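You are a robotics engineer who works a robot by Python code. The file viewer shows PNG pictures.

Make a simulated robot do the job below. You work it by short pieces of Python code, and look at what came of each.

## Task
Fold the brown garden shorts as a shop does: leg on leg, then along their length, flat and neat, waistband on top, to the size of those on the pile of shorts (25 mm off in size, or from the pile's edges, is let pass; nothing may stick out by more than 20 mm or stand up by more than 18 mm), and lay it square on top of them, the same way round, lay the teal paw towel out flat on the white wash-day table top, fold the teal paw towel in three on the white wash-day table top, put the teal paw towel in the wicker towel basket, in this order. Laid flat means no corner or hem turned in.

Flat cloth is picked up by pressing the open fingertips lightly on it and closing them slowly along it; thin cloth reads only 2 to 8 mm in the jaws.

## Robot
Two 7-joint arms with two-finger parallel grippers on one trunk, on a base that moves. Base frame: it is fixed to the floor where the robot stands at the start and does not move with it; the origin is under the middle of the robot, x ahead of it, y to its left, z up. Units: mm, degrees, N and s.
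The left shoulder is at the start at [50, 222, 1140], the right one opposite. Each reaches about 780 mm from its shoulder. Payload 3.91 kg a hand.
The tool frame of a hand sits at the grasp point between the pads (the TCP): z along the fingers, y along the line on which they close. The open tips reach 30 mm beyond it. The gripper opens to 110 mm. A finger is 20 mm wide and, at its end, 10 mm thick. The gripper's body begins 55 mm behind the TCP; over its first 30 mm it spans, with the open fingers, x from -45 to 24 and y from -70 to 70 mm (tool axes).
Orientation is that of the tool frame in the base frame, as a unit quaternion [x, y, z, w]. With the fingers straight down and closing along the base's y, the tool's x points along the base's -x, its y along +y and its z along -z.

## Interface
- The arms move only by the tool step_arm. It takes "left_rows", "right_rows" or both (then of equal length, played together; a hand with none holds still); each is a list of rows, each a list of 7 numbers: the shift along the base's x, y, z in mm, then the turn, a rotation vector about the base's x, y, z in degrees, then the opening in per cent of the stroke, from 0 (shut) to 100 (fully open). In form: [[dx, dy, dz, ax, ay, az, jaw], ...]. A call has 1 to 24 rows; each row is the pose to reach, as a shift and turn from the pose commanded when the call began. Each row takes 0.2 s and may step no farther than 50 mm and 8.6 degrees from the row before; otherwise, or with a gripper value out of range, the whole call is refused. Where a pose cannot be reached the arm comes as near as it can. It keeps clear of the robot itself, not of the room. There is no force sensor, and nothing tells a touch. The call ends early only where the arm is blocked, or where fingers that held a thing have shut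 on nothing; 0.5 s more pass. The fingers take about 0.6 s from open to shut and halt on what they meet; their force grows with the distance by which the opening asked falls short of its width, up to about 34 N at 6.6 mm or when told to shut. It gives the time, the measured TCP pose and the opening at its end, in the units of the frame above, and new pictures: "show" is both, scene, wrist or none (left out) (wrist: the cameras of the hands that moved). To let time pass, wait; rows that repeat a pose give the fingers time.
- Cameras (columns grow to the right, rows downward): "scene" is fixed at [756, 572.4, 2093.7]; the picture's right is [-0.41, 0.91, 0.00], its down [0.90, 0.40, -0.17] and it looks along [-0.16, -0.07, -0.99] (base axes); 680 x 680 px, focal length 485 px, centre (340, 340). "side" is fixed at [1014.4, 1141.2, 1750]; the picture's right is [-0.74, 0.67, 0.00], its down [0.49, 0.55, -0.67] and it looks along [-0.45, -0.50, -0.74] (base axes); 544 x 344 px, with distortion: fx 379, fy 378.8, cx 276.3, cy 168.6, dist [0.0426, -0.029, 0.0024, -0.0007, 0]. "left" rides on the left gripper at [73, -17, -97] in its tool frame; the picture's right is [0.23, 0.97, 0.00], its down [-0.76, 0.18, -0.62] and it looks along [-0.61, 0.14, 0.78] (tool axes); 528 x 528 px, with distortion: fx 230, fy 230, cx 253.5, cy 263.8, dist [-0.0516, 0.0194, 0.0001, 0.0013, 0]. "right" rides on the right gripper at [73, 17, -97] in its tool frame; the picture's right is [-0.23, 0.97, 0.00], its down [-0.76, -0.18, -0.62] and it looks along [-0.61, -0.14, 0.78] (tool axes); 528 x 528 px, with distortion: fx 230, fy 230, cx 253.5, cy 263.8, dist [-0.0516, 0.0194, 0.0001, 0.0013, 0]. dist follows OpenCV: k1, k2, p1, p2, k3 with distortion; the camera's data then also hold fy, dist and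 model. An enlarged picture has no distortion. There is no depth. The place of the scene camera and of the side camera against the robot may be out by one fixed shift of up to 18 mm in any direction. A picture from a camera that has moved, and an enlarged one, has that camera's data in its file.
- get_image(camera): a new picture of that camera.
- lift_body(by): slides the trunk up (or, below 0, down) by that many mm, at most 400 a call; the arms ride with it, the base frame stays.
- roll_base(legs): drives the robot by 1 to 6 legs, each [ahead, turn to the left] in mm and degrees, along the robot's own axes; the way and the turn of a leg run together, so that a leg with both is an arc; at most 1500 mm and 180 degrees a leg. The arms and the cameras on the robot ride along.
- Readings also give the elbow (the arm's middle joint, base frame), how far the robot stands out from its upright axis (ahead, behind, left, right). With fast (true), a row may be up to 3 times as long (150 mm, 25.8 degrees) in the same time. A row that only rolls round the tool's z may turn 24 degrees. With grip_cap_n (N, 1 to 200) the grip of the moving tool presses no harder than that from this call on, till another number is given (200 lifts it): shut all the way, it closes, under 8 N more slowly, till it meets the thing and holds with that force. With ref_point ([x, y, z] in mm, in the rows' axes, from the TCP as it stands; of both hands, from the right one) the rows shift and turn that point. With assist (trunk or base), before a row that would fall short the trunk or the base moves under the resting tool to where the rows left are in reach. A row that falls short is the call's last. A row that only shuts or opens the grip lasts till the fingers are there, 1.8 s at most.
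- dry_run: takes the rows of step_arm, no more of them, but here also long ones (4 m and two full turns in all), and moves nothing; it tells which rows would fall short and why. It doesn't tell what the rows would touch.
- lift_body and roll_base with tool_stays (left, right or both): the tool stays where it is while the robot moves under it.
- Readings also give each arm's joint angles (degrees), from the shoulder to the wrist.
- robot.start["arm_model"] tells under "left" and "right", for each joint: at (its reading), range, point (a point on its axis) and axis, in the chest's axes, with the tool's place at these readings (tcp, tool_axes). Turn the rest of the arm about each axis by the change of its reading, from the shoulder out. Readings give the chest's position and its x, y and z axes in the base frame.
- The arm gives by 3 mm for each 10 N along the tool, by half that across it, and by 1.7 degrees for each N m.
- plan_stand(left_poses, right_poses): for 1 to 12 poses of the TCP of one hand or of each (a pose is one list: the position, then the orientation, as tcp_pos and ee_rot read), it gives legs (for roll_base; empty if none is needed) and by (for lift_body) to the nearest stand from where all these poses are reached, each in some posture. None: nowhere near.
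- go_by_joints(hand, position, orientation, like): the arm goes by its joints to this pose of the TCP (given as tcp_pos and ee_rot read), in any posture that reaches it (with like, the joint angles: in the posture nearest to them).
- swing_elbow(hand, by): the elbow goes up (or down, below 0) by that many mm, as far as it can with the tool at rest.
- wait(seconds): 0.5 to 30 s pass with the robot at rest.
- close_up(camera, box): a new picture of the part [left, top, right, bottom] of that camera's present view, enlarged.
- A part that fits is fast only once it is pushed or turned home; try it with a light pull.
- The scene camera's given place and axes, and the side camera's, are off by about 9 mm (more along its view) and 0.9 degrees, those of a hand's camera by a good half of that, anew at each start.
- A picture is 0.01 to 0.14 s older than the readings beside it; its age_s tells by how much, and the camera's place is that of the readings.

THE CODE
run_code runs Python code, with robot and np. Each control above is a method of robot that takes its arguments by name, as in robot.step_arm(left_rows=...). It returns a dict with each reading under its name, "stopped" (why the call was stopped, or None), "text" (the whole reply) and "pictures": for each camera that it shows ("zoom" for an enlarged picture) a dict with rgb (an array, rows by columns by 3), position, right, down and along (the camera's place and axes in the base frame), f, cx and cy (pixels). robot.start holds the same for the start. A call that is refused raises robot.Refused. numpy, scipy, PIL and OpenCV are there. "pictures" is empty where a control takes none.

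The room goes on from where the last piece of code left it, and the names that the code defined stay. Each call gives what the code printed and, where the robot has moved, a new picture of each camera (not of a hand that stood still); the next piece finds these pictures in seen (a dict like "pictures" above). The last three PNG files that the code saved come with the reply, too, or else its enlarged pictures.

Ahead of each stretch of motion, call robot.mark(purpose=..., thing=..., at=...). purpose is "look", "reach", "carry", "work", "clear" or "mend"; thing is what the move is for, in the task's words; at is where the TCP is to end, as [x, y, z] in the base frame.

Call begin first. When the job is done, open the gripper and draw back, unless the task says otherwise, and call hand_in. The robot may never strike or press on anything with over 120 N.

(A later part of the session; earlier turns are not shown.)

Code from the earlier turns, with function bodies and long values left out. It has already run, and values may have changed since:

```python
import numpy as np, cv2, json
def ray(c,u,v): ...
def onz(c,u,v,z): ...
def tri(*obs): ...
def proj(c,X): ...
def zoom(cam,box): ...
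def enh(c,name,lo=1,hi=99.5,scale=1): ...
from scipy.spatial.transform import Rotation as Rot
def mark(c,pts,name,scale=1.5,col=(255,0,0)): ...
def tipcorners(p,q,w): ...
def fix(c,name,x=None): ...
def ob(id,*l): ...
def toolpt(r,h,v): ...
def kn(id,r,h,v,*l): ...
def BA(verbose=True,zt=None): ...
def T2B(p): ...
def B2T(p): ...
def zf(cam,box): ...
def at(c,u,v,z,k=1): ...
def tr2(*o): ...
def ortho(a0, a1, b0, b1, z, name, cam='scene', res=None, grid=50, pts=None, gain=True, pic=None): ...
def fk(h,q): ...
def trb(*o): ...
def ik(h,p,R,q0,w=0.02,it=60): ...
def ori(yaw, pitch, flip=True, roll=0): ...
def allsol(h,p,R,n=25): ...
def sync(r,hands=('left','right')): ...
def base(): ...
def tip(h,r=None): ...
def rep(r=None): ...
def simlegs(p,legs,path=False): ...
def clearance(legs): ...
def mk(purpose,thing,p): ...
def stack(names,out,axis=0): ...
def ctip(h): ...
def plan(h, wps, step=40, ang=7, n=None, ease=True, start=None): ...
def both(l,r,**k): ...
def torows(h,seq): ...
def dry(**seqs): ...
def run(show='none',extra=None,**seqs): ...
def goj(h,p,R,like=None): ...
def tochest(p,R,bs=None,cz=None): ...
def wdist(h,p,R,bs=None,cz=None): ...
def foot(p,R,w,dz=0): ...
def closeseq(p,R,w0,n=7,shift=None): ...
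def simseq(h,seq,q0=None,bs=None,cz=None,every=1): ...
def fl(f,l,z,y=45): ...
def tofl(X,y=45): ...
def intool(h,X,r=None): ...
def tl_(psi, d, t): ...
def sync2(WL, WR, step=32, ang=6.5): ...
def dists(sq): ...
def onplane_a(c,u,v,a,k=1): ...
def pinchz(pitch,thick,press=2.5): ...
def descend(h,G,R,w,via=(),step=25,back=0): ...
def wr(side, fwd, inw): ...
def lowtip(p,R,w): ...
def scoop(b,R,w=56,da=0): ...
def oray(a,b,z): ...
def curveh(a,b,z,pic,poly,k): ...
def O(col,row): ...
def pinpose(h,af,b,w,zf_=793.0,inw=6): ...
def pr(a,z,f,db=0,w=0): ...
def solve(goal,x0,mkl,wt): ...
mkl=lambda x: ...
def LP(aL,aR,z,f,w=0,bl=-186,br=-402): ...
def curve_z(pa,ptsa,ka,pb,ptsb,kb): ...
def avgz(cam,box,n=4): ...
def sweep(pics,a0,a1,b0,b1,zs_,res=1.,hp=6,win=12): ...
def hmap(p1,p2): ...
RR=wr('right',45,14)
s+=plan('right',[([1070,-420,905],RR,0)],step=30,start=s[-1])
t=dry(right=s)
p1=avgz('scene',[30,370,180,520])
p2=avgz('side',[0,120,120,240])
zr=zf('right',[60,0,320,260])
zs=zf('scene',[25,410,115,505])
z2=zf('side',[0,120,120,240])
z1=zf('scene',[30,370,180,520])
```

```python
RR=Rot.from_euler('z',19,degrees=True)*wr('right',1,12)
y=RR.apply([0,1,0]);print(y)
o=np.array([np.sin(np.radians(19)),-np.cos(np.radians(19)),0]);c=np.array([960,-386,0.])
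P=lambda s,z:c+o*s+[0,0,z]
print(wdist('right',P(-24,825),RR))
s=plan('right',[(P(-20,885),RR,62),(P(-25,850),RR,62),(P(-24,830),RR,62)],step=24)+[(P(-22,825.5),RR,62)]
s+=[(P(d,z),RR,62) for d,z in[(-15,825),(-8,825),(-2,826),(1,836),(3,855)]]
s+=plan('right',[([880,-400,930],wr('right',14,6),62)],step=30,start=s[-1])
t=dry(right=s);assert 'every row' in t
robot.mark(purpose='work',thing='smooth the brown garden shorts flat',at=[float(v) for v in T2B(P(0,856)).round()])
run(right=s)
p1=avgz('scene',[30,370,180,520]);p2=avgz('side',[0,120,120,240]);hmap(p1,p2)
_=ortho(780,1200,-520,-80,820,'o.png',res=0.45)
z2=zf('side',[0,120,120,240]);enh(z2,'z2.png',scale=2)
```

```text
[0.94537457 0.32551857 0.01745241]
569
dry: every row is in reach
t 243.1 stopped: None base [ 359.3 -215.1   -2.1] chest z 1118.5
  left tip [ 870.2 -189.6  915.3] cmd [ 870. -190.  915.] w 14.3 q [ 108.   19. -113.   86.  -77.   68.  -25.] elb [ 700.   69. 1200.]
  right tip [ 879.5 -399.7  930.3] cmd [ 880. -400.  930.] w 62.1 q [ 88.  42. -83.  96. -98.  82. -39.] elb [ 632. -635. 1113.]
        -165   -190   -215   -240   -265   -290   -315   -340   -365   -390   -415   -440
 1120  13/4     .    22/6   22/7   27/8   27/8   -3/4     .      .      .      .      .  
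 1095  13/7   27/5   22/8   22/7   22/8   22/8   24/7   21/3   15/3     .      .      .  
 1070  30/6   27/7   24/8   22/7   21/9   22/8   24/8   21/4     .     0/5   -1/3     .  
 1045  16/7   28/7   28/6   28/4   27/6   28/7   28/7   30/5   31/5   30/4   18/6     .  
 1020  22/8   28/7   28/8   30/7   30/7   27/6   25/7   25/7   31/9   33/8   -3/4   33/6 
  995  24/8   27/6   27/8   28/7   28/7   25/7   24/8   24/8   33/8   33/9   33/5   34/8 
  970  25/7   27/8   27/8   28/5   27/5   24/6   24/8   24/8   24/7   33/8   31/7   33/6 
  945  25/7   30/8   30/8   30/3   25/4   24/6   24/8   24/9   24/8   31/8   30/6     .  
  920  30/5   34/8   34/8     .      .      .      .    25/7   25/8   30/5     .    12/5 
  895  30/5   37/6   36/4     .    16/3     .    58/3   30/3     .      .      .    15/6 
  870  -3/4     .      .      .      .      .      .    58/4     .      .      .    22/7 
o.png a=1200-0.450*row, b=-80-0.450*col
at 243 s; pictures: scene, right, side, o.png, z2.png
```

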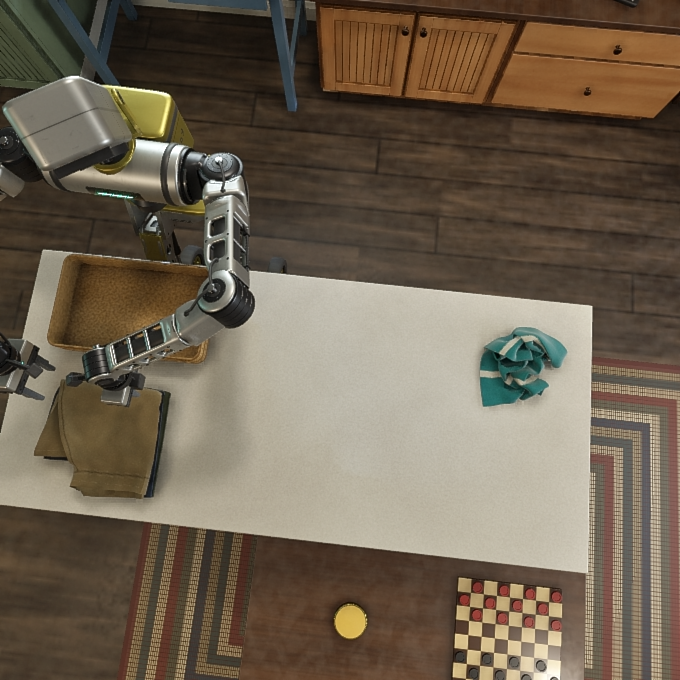

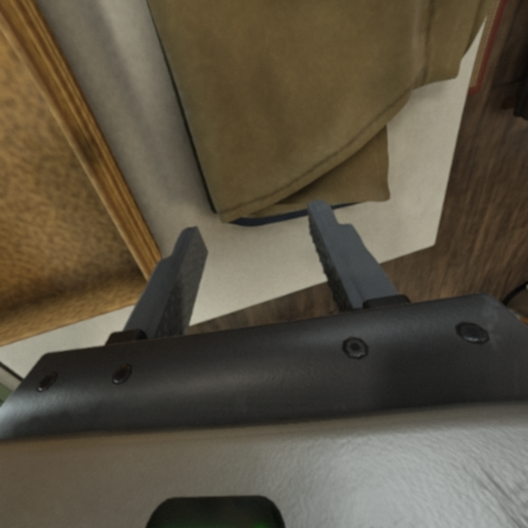

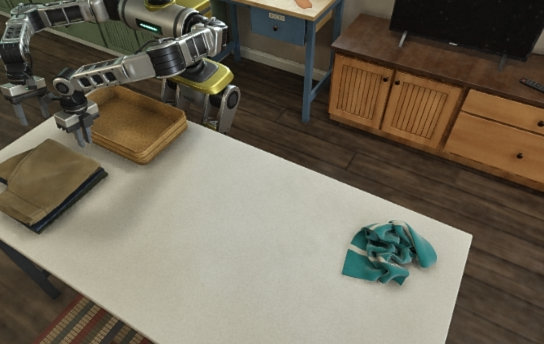

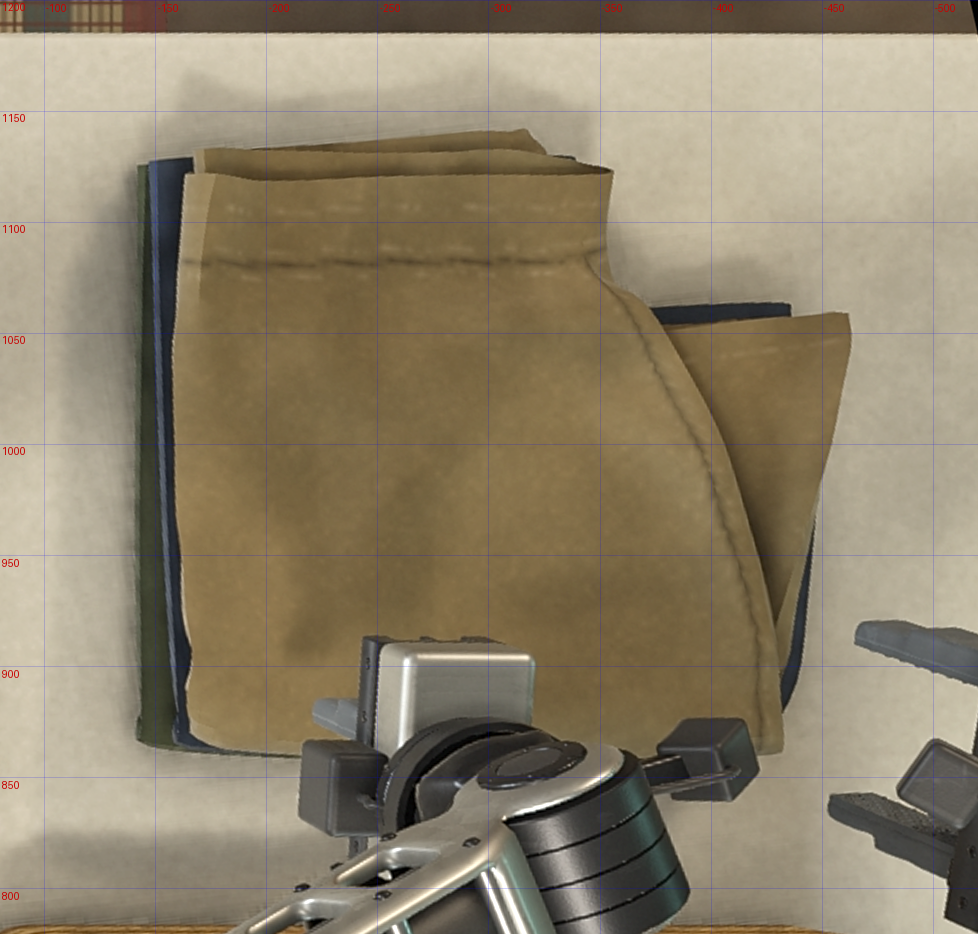

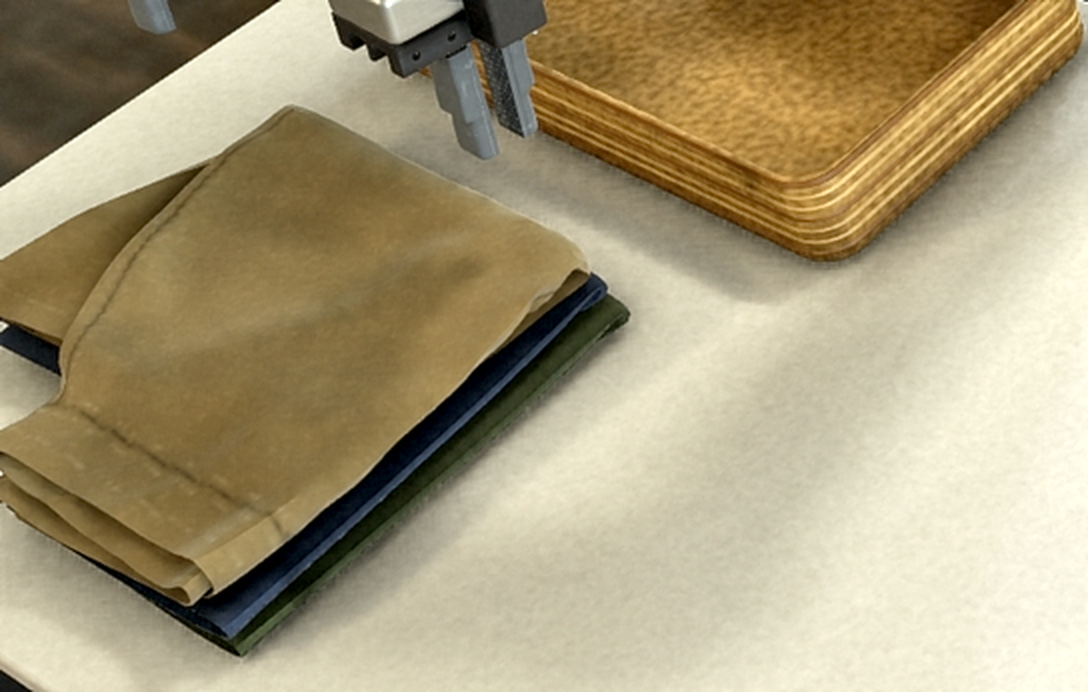

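```python
X=T2B([1121.5,-176,820]);sc=fix(seen['scene'],'scene');u=proj(sc,np.array([X]))[0]
print('waist left',tr2((sc,u[0],u[1],1),(z2,191,560,2)))
X=T2B([1121.5,-163.5,820]);u=proj(sc,np.array([X]))[0]
print('waist left2',tr2((sc,u[0],u[1],1),(z2,213,588,2)))
_=ortho(560,840,630,910,795,'t.png',res=0.28)
t2=zf('side',[330,205,450,305]);enh(t2,'t2.png',scale=2)
t1=zf('scene',[470,315,575,420]);enh(t1,'t1.png',scale=1.5)
```

```text
waist left (array([1118.3, -168.2,  841.4]), [0.7, 0.7])
waist left2 (array([1120.7, -161.8,  824.4]), [0.0, 0.0])
t.png a=840-0.280*row, b=910-0.280*col
at 243 s; pictures: t.png, t2.png, t1.png
```

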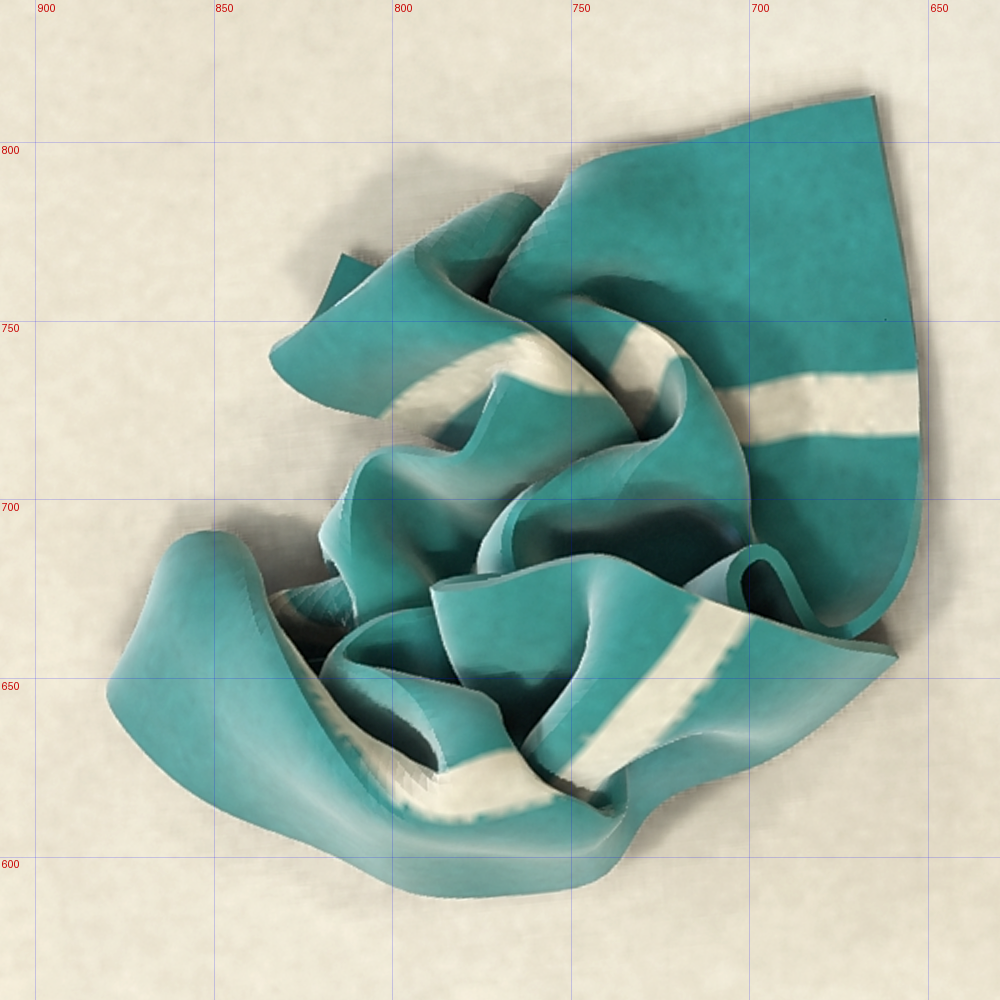

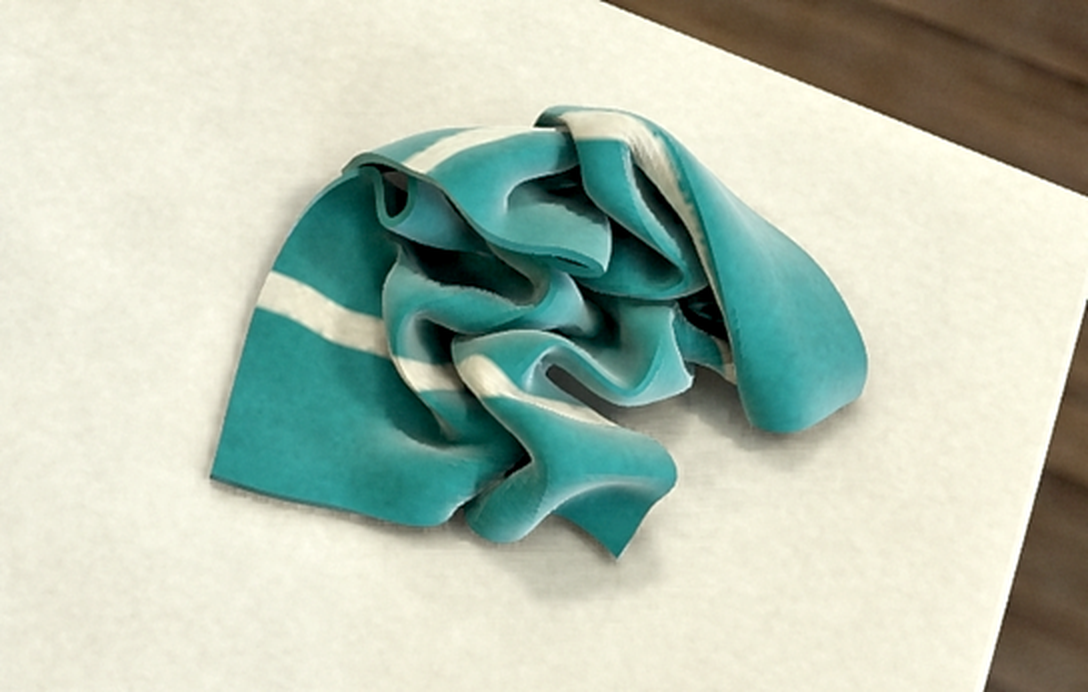

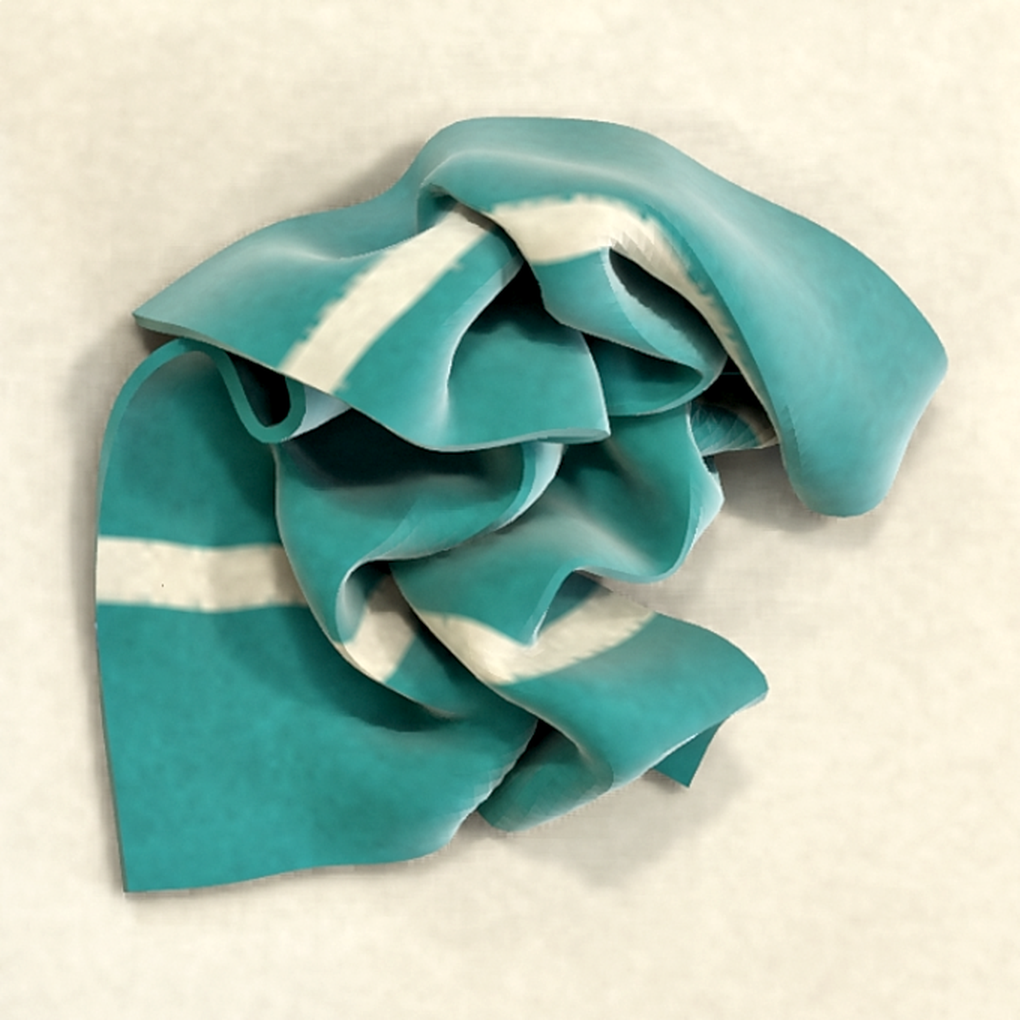

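```python
for n,a,b in [('tA',(126,891),(211,479)),('tC',(688,786),(620,559)),('flap left',(768,692),(676,478)),('stripe end',(655,614),(618,422)),('tB',(134,316),(343,168)),('top fold',(608,432),(604,268)),('C long edge hidden',(722,724),(655,503)),('hem hump',(505,831),(505,541)),('stripeA',(98,538),(254,306))]:
    print(n,tr2((t1,*a,1.5),(t2,*b,2)))
print('wheel',at(sc,287,268,100),at(sc,270,262,100),base())
t3=zf('side',[378,262,412,296]);enh(t3,'t3.png',scale=2.5)
t4=zf('scene',[515,372,555,412]);enh(t4,'t4.png',scale=1.3)
```

```text
tA (array([812.3, 669.5, 781.1]), [0.2, 0.2])
tC (array([767.6, 818.8, 784.1]), [0.3, 0.3])
flap left (array([743.9, 825.7, 816.4]), [0.2, 0.2])
stripe end (array([724.7, 799.9, 804.9]), [0.0, 0.0])
tB (array([654.9, 661.5, 787.4]), [0.5, 0.5])
top fold (array([682.1, 773.6, 836. ]), [0.0, 0.0])
C long edge hidden (array([751.1, 821.2, 803. ]), [1.8, 1.8])
hem hump (array([782.4, 775.2, 779.4]), [4.1, 4.1])
stripeA (array([718.1, 656.1, 765.7]), [5.4, 5.4])
wheel [273.1   1.3 100. ] [254.3 -74.1 100. ] [ 359.30705139 -215.10818864   -2.08914821]
at 243 s; pictures: t3.png, t4.png
```

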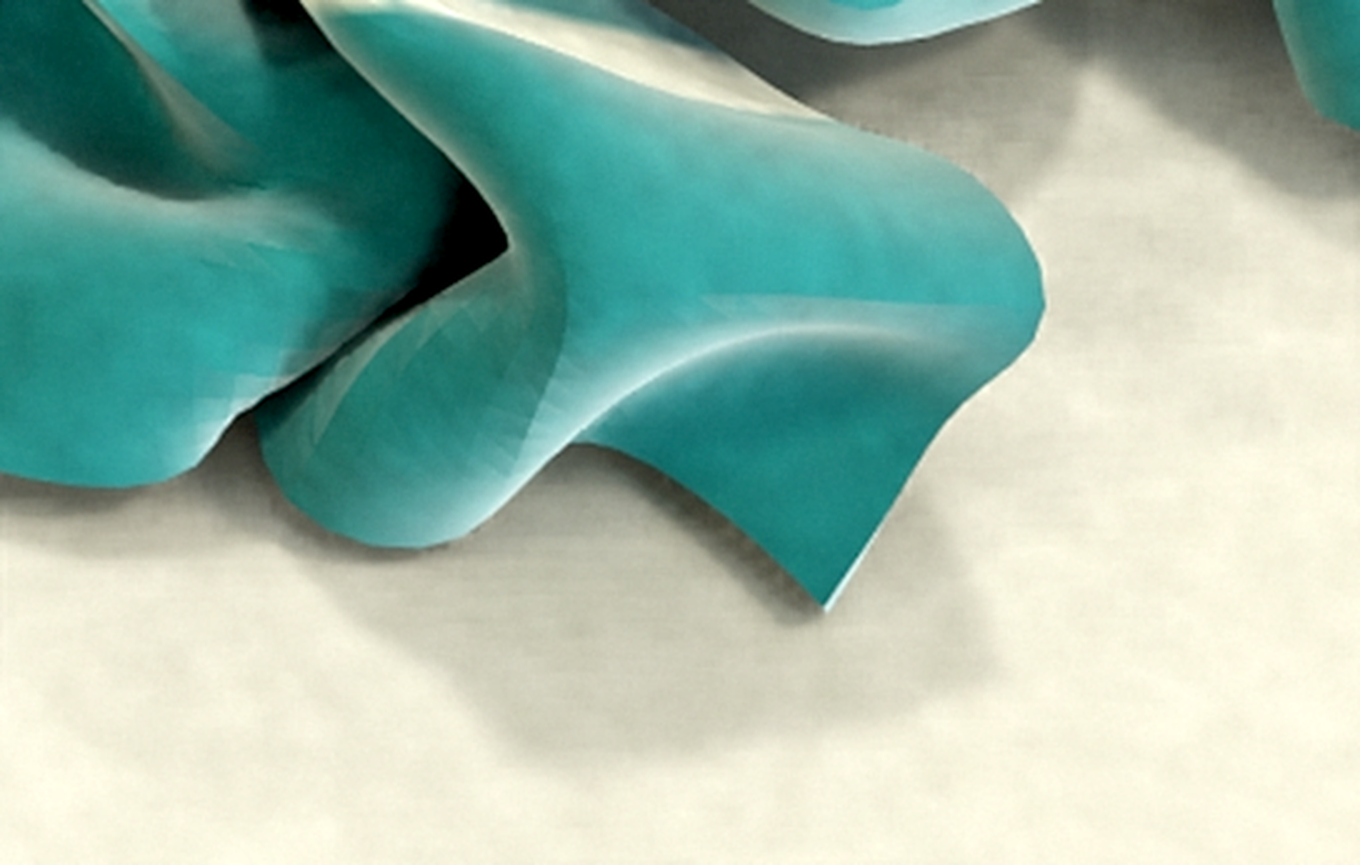

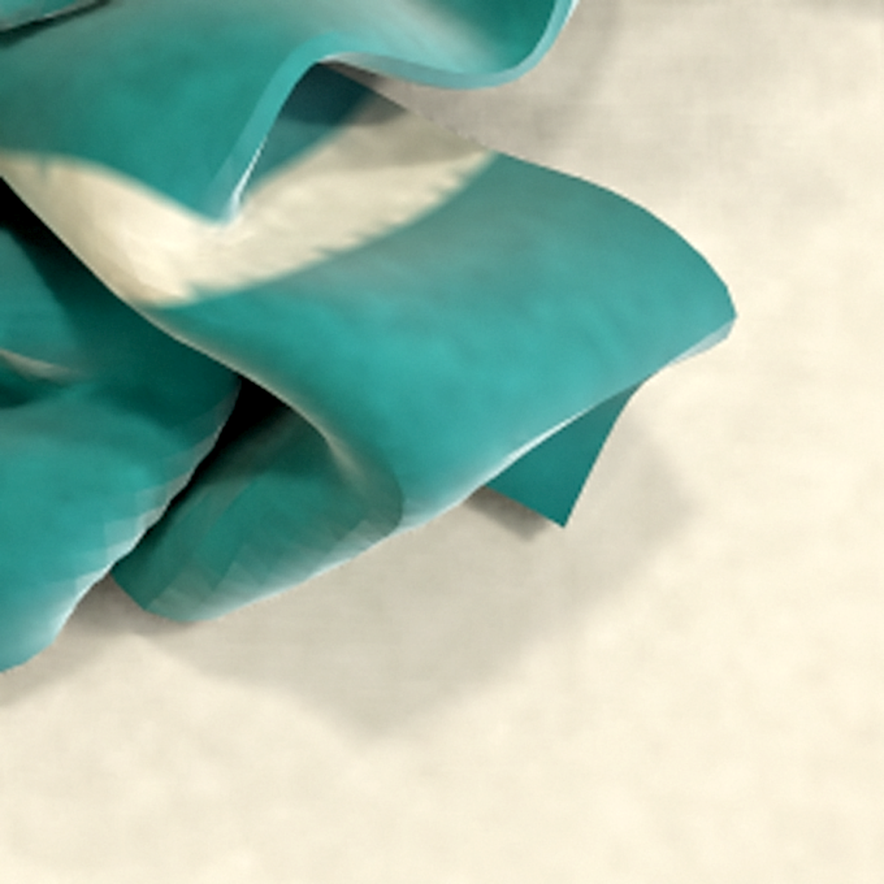

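```python
print([(j['range']) for j in robot.start['arm_model']['left']['joints']] if 'joints' in robot.start['arm_model']['left'] else robot.start['arm_model']['left'])
def yawR(d): return Rot.from_euler('z',d,degrees=True)
for bs in ([360,600,0],[360,600,10],[340,600,15]):
    bs=np.array(bs,float);print(bs)
    for h,p,R in [('left',[775,824,783],yawR(34)*wr('left',0,0)),('left',[800,860,783],yawR(-10)*wr('left',0,6)),('right',[800,688,783],yawR(10)*wr('right',0,8))]:
        s=[(np.array(p,float),R,40)];print(h,simseq(h,s*3,bs=bs)[-1],wdist(h,p,R,bs))
```

```text
{'at': [35.67, 112.79, -18.25, 120.79, 115.94, -96.49, 21.75], 'range': [[-66.0, 170.0], [-23.0, 147.0], [-147.0, 147.0], [2.0, 144.0], [-164.0, 164.0], [-115.0, 115.0], [-172.0, 172.0]], 'point': [[50.0, 157.8, 0.0], [50.0, 222.2, 0.0], [29.8, 304.6, 28.1], [1.6, 499.0, 100.0], [92.4, 482.2, 119.1], [273.2, 410.2, 141.3], [273.1, 410.2, 86.3]], 'axis': [[0.0, -1.0, 0.0], [0.8124, 0.0, 0.5831], [0.2259, -0.9219, -0.3147], [0.2562, 0.3679, -0.8939], [-0.923, 0.3677, -0.1132], [-0.3702, -0.929, 0.001], [0.0001, 0.001, 1.0]], 'slides': [False, False, False, False, False, False, False], 'tcp': [273.1, 410.0, -48.7], 'tool_axes': [[-1.0, -0.0005, 0.0001], [-0.0005, 1.0, -0.001], [-0.0001, -0.001, -1.0]]}
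[360. 600.   0.]
left [ 102.   46. -128.  106.  -90.   59.    2.    0.  267.  424.   32.] 383
left [  98.   52. -124.   98.  -83.   59.  -59.    0.  247.  446.   17.] 415
right [  74.    1.  -91.   72. -101.   77.  -29.    0.  336. -207.  -83.] 498
[360. 600.  10.]
left [  99.   31. -124.   96.  -85.   60.   -4.    0.  313.  360.   29.] 420
left [  94.   36. -119.   87.  -79.   61.  -64.    0.  300.  384.    8.] 452
right [  74.   15.  -90.   84. -103.   77.  -21.    0.  330. -281.  -83.] 462
[340. 600.  15.]
left [  96.   21. -121.   85.  -81.   62.  -11.    0.  333.  314.   19.] 459
left [  91.   26. -115.   75.  -76.   65.  -70.    0.  326.  335.   -5.] 490
right [  74.   22.  -89.   85. -102.   76.  -21.    0.  323. -313.  -80.] 459
at 243 s; pictures: none, as the robot has not moved
```

```python
mkl=lambda x:[[x[0],32],[x[1],60],[x[2],0],[x[3],x[4]]]
legs=solve([370,600,0],[-150,90,600,190,-90],mkl,0.01);print(legs,simlegs(base(),legs),clearance(legs))
print(simlegs(base(),legs,True)[::25].round())
mk('reach','teal paw towel',[775,824,813])
r=robot.roll_base(legs=legs);print([l for l in r['text'].split('\n') if l.split(':')[0] not in r]);sync(r);rep()
```

```text
[[-173.6, 32.0], [108.5, 60.0], [642.7, 0.0], [194.8, -89.9]] [370.05762444 600.00873441   0.01085179] 48.38563332974047
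[[ 356. -215.   -1.]
 [ 270. -225.   15.]
 [ 195. -255.   31.]
 [ 232. -217.   61.]
 [ 245. -154.   90.]
 [ 245.  168.   90.]
 [ 246.  480.   88.]
 [ 285.  566.   43.]]
[]
t 254.8 stopped: None base [393.  592.8  -4. ] chest z 1118.5
  left tip [900.8 605.  915.4] cmd [900.8 605.  915.4] w 14.3 q [ 108.   19. -112.   86.  -77.   68.  -24.] elb [ 738.  870. 1200.]
  right tip [904.8 395.2 930.5] cmd [904.8 395.2 930.5] w 62.1 q [ 88.  42. -83.  95. -98.  82. -40.] elb [ 650.  168. 1113.]
at 255 s; pictures: scene, right, left, side
```

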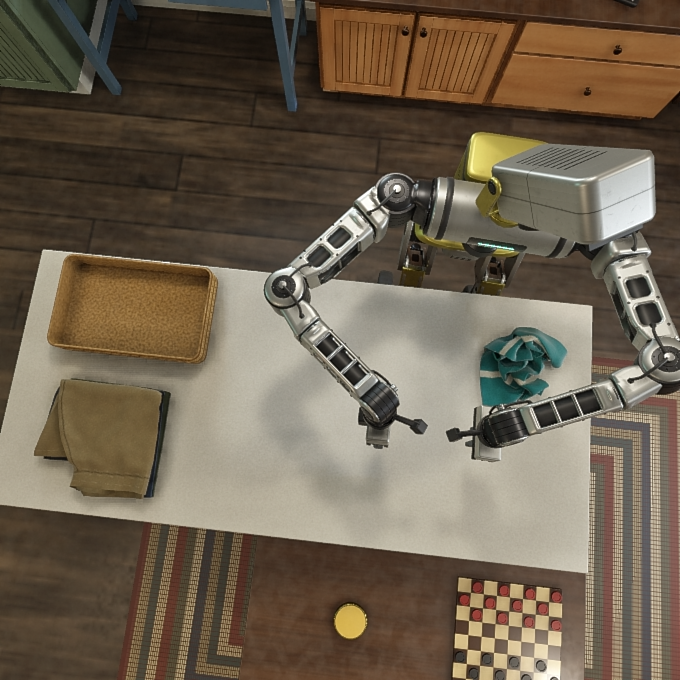

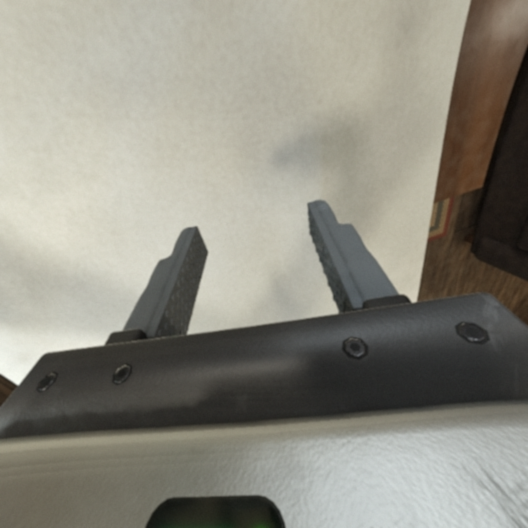

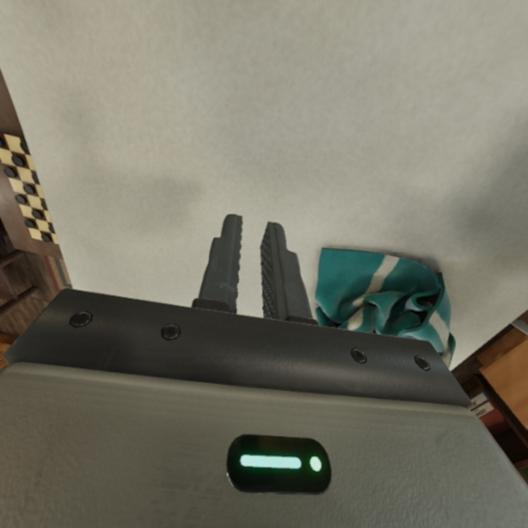

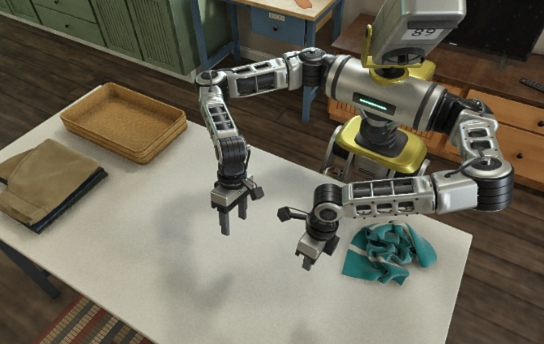

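```python
RLp=yawR(34)*wr('left',-2,0);RRa=yawR(10)*wr('right',0,7)
sq=sync2([([850,770,890],yawR(22)*wr('left',3,2),40),([784,830,832],RLp,40)],[([850,520,890],RRa,42),([812,590,850],RRa,42)],step=30)
t=dry(**sq);assert 'every row' in t
mk('reach','teal paw towel corner',[782,828,812])
run(**sq)
zl=zf('left',[180,100,420,320]);
fl=foot(np.array([781.7,828.3,781]),RLp,40)
mark(zl,T2B([[767.6,818.8,784],[743.9,825.7,816.4],[761,814.3,782]]),'zl.png',1.9)
t3=zf('side',[368,240,432,300]);enh(t3,'t3.png',scale=2)
print(fl)
```

```text
dry: every row is in reach
t 257.3 stopped: None base [393.1 592.9  -4.1] chest z 1118.1
  left tip [784.4 829.3 831.6] cmd [784. 830. 832.] w 40.2 q [ 108.   60. -126.  117.  -88.   68.    1.] elb [ 630. 1051. 1157.]
  right tip [811.7 589.7 849.4] cmd [812. 590. 850.] w 41.0 q [ 81.  14. -88.  91. -96.  84. -27.] elb [ 714.  295. 1072.]
[array([ 488.4346802 , 1052.84410964,  780.30201007]), array([ 494.56151261, 1060.73968608,  779.9530151 ]), array([ 504.23545848, 1040.58297569,  780.30201007]), array([ 510.36229088, 1048.47855212,  779.9530151 ]), array([ 463.9273506 , 1021.2618039 ,  781.69798993]), array([ 457.8005182 , 1013.36622746,  782.0469849 ]), array([ 479.72812888, 1009.00066995,  781.69798993]), array([ 473.60129648, 1001.10509351,  782.0469849 ])]
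at 257 s; pictures: scene, right, left, side, zl.png, t3.png
```

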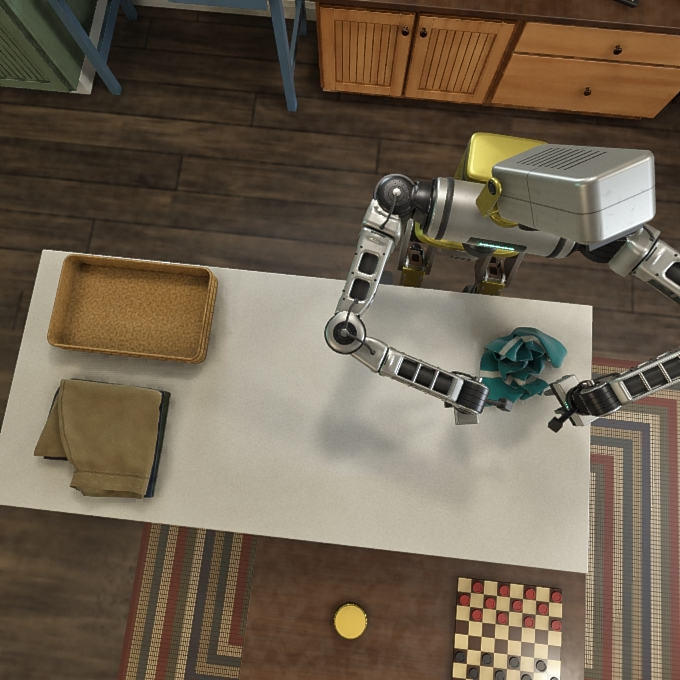

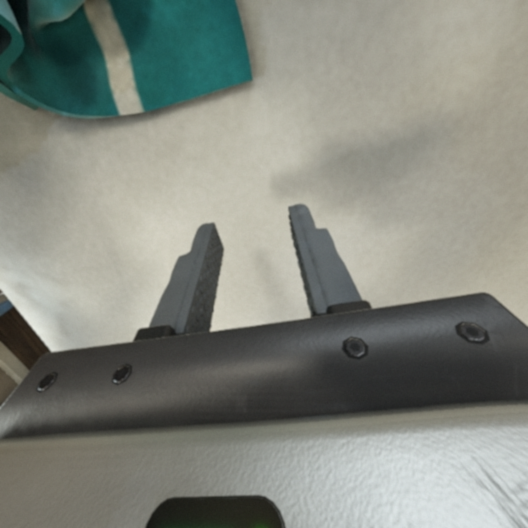

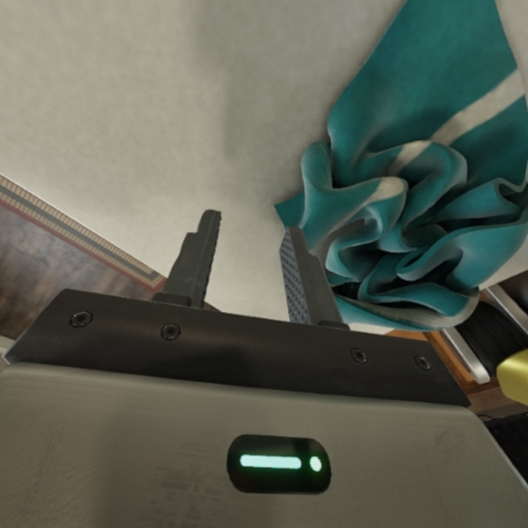

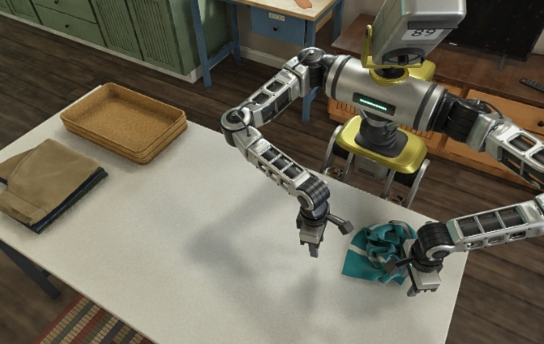

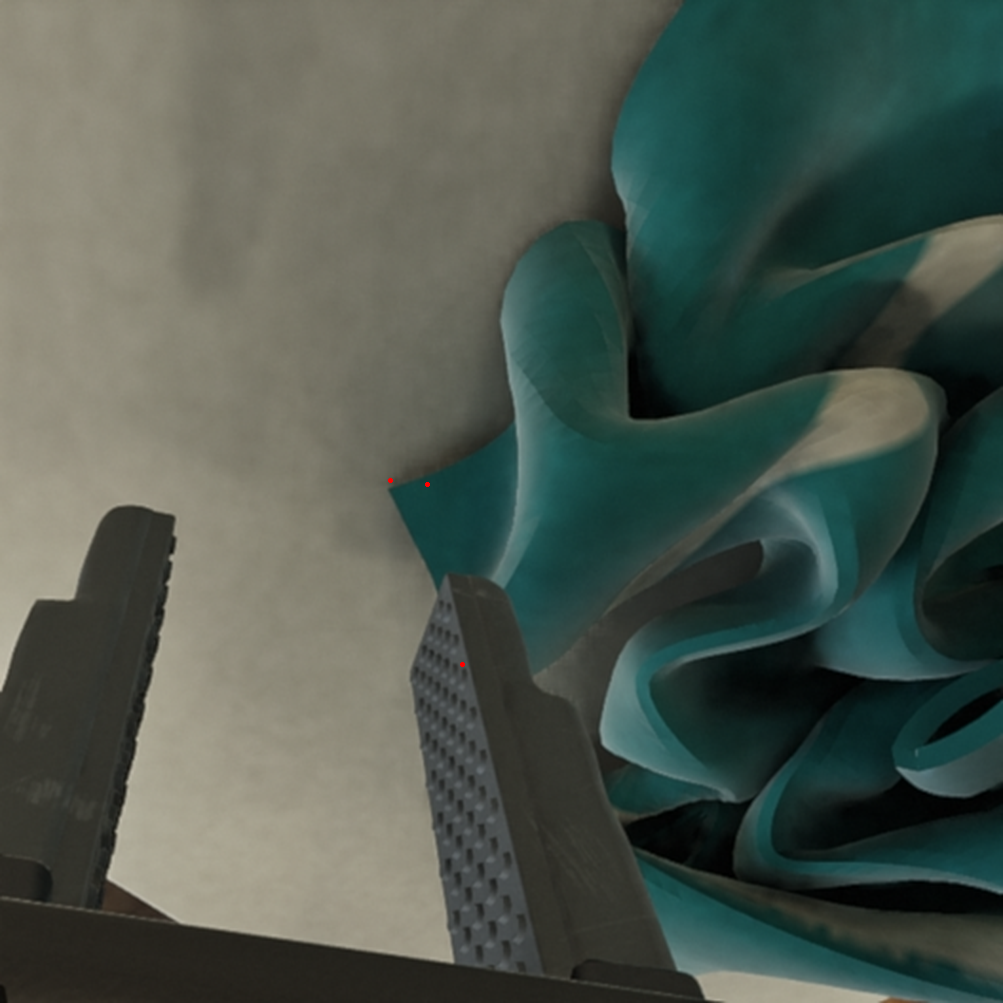

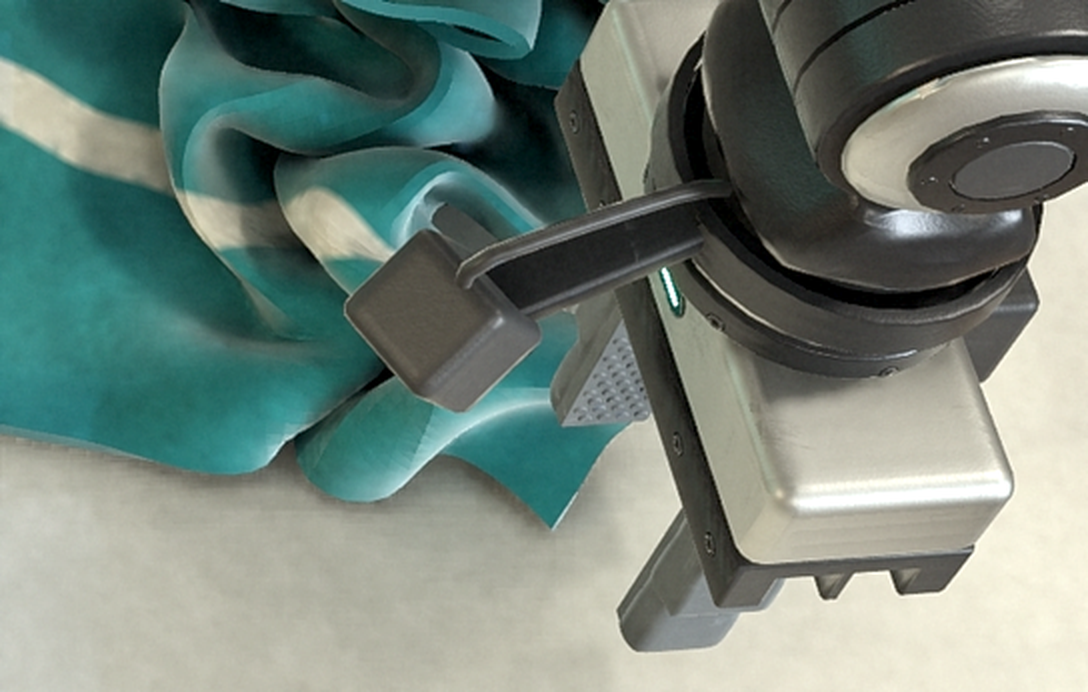

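```python
RLp=yawR(34)*wr('left',2,0)
s=[(np.array(p,float),RLp,40) for p in [(785,831,818),(784,830.5,802),(782,829,790),(780.5,828,784),(780.3,828,781.3),(780.3,828,781.3)]]
run(left=s)
mk('work','teal paw towel corner',[820,888,812])
s=plan('left',[([820,888,781.3],yawR(22)*wr('left',2,0),40)],step=11)
run(left=s)
zl=zf('left',[150,60,450,330]);enh(zl,'zl.png',scale=1.9)
_=ortho(560,880,630,950,785,'t.png',res=0.32)
```

```text
t 258.6 stopped: None base [393.1 592.9  -4. ] chest z 1117.9
  left tip [780.9 827.9 783.8] cmd [780.3 828.  781.3] w 40.2 q [  99.   59. -125.  118. -101.   64.    8.] elb [ 641. 1045. 1133.]
  right tip [811.8 589.3 850. ] cmd [812. 590. 850.] w 41.0 q [ 81.  14. -88.  91. -96.  84. -27.] elb [ 713.  294. 1072.]
t 260.9 stopped: None base [393.1 592.9  -4.1] chest z 1119.1
  left tip [820.1 886.2 783.6] cmd [820.  888.  781.3] w 40.5 q [  96.   64. -120.  106.  -96.   64.  -21.] elb [ 620. 1060. 1125.]
  right tip [811.7 589.1 850. ] cmd [812. 590. 850.] w 41.0 q [ 81.  14. -88.  91. -96.  84. -27.] elb [ 713.  294. 1072.]
t.png a=880-0.320*row, b=950-0.320*col
at 261 s; pictures: scene, left, side, zl.png, t.png
```

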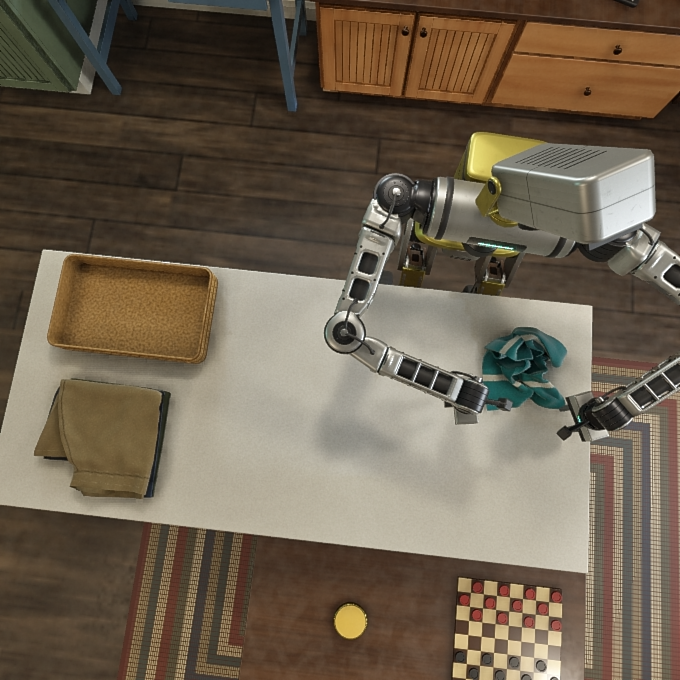

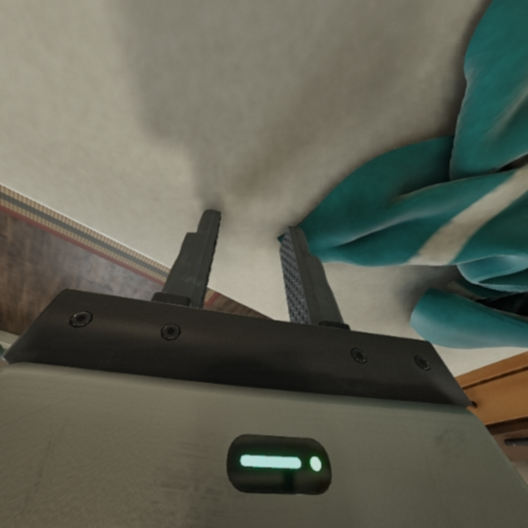

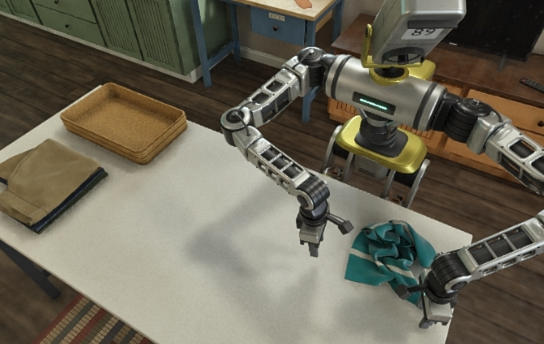

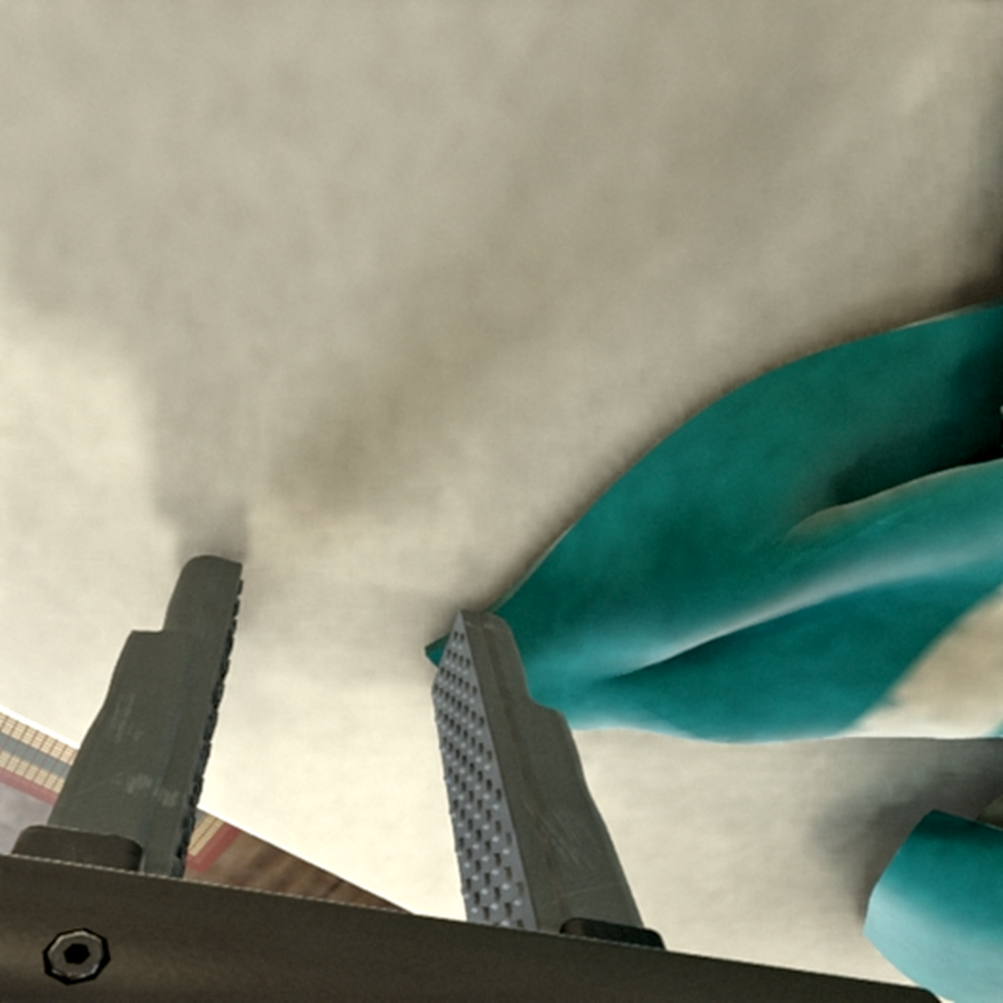

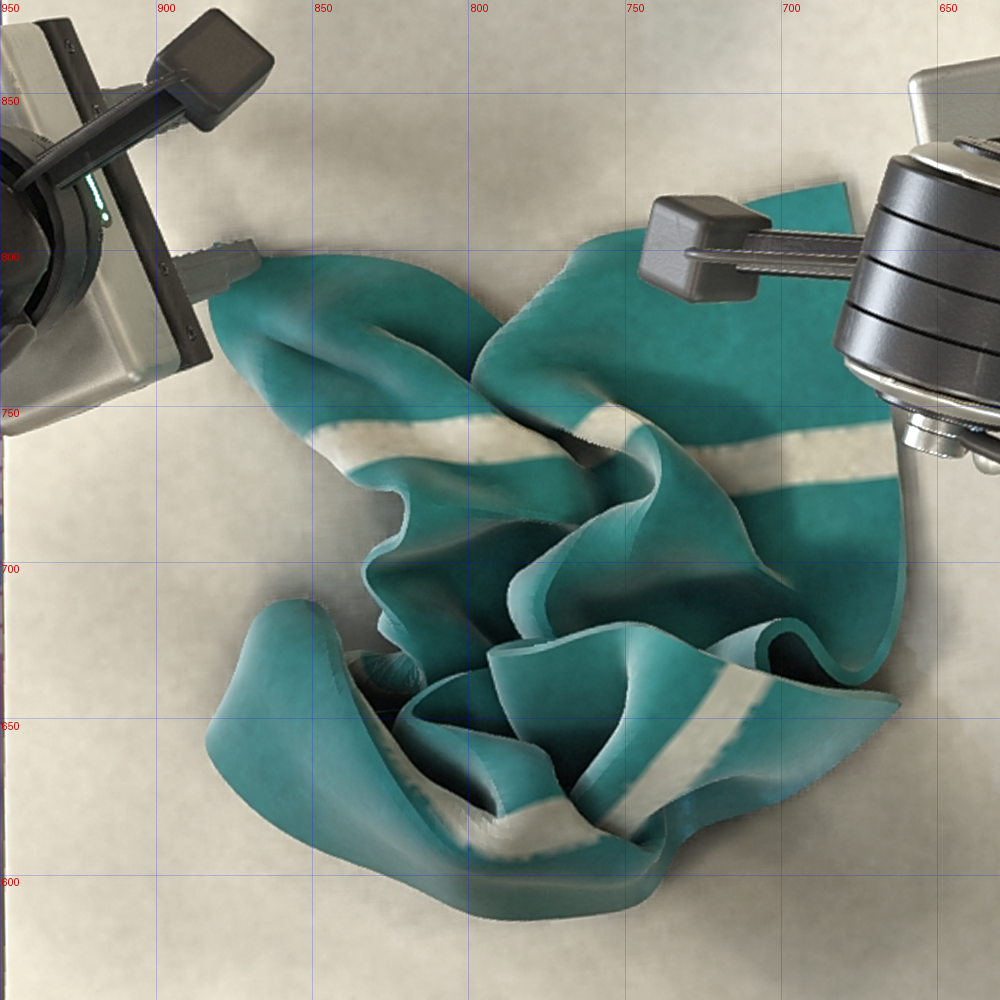

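```python
RRa=yawR(11)*wr('right',0,7);G=np.array([810.6,695.5,pinchz(7,2.8)])
s=descend('right',G,RRa,37,via=[([812,660,835],RRa,37)])
t=dry(right=s);assert 'every row' in t
mk('reach','teal paw towel corner',G+[0,0,30])
run(right=s);run(right=closeseq(G,RRa,37,6))
zr=zf('right',[150,100,380,330]);enh(zr,'zr.png',scale=1.5)
```

```text
dry: every row is in reach
t 263.1 stopped: None base [393.1 592.8  -4.1] chest z 1119.2
  left tip [820.2 886.4 783.7] cmd [820.  888.  781.3] w 40.5 q [  96.   64. -120.  106.  -96.   64.  -21.] elb [ 620. 1060. 1125.]
  right tip [810.9 695.  784.1] cmd [810.6 695.5 781.4] w 38.1 q [  75.   -7.  -93.   68. -100.   78.  -29.] elb [ 714.  403. 1040.]
t 270.5 stopped: None base [393.1 592.9  -4.1] chest z 1119.1
  left tip [820.1 886.5 783.7] cmd [820.  888.  781.3] w 40.5 q [  96.   64. -120.  106.  -96.   64.  -21.] elb [ 620. 1060. 1125.]
  right tip [810.2 696.1 784.1] cmd [810.6 695.5 781.4] w 5.7 q [  75.   -7.  -93.   68. -100.   77.  -29.] elb [ 714.  403. 1040.]
at 271 s; pictures: scene, right, side, zr.png
```

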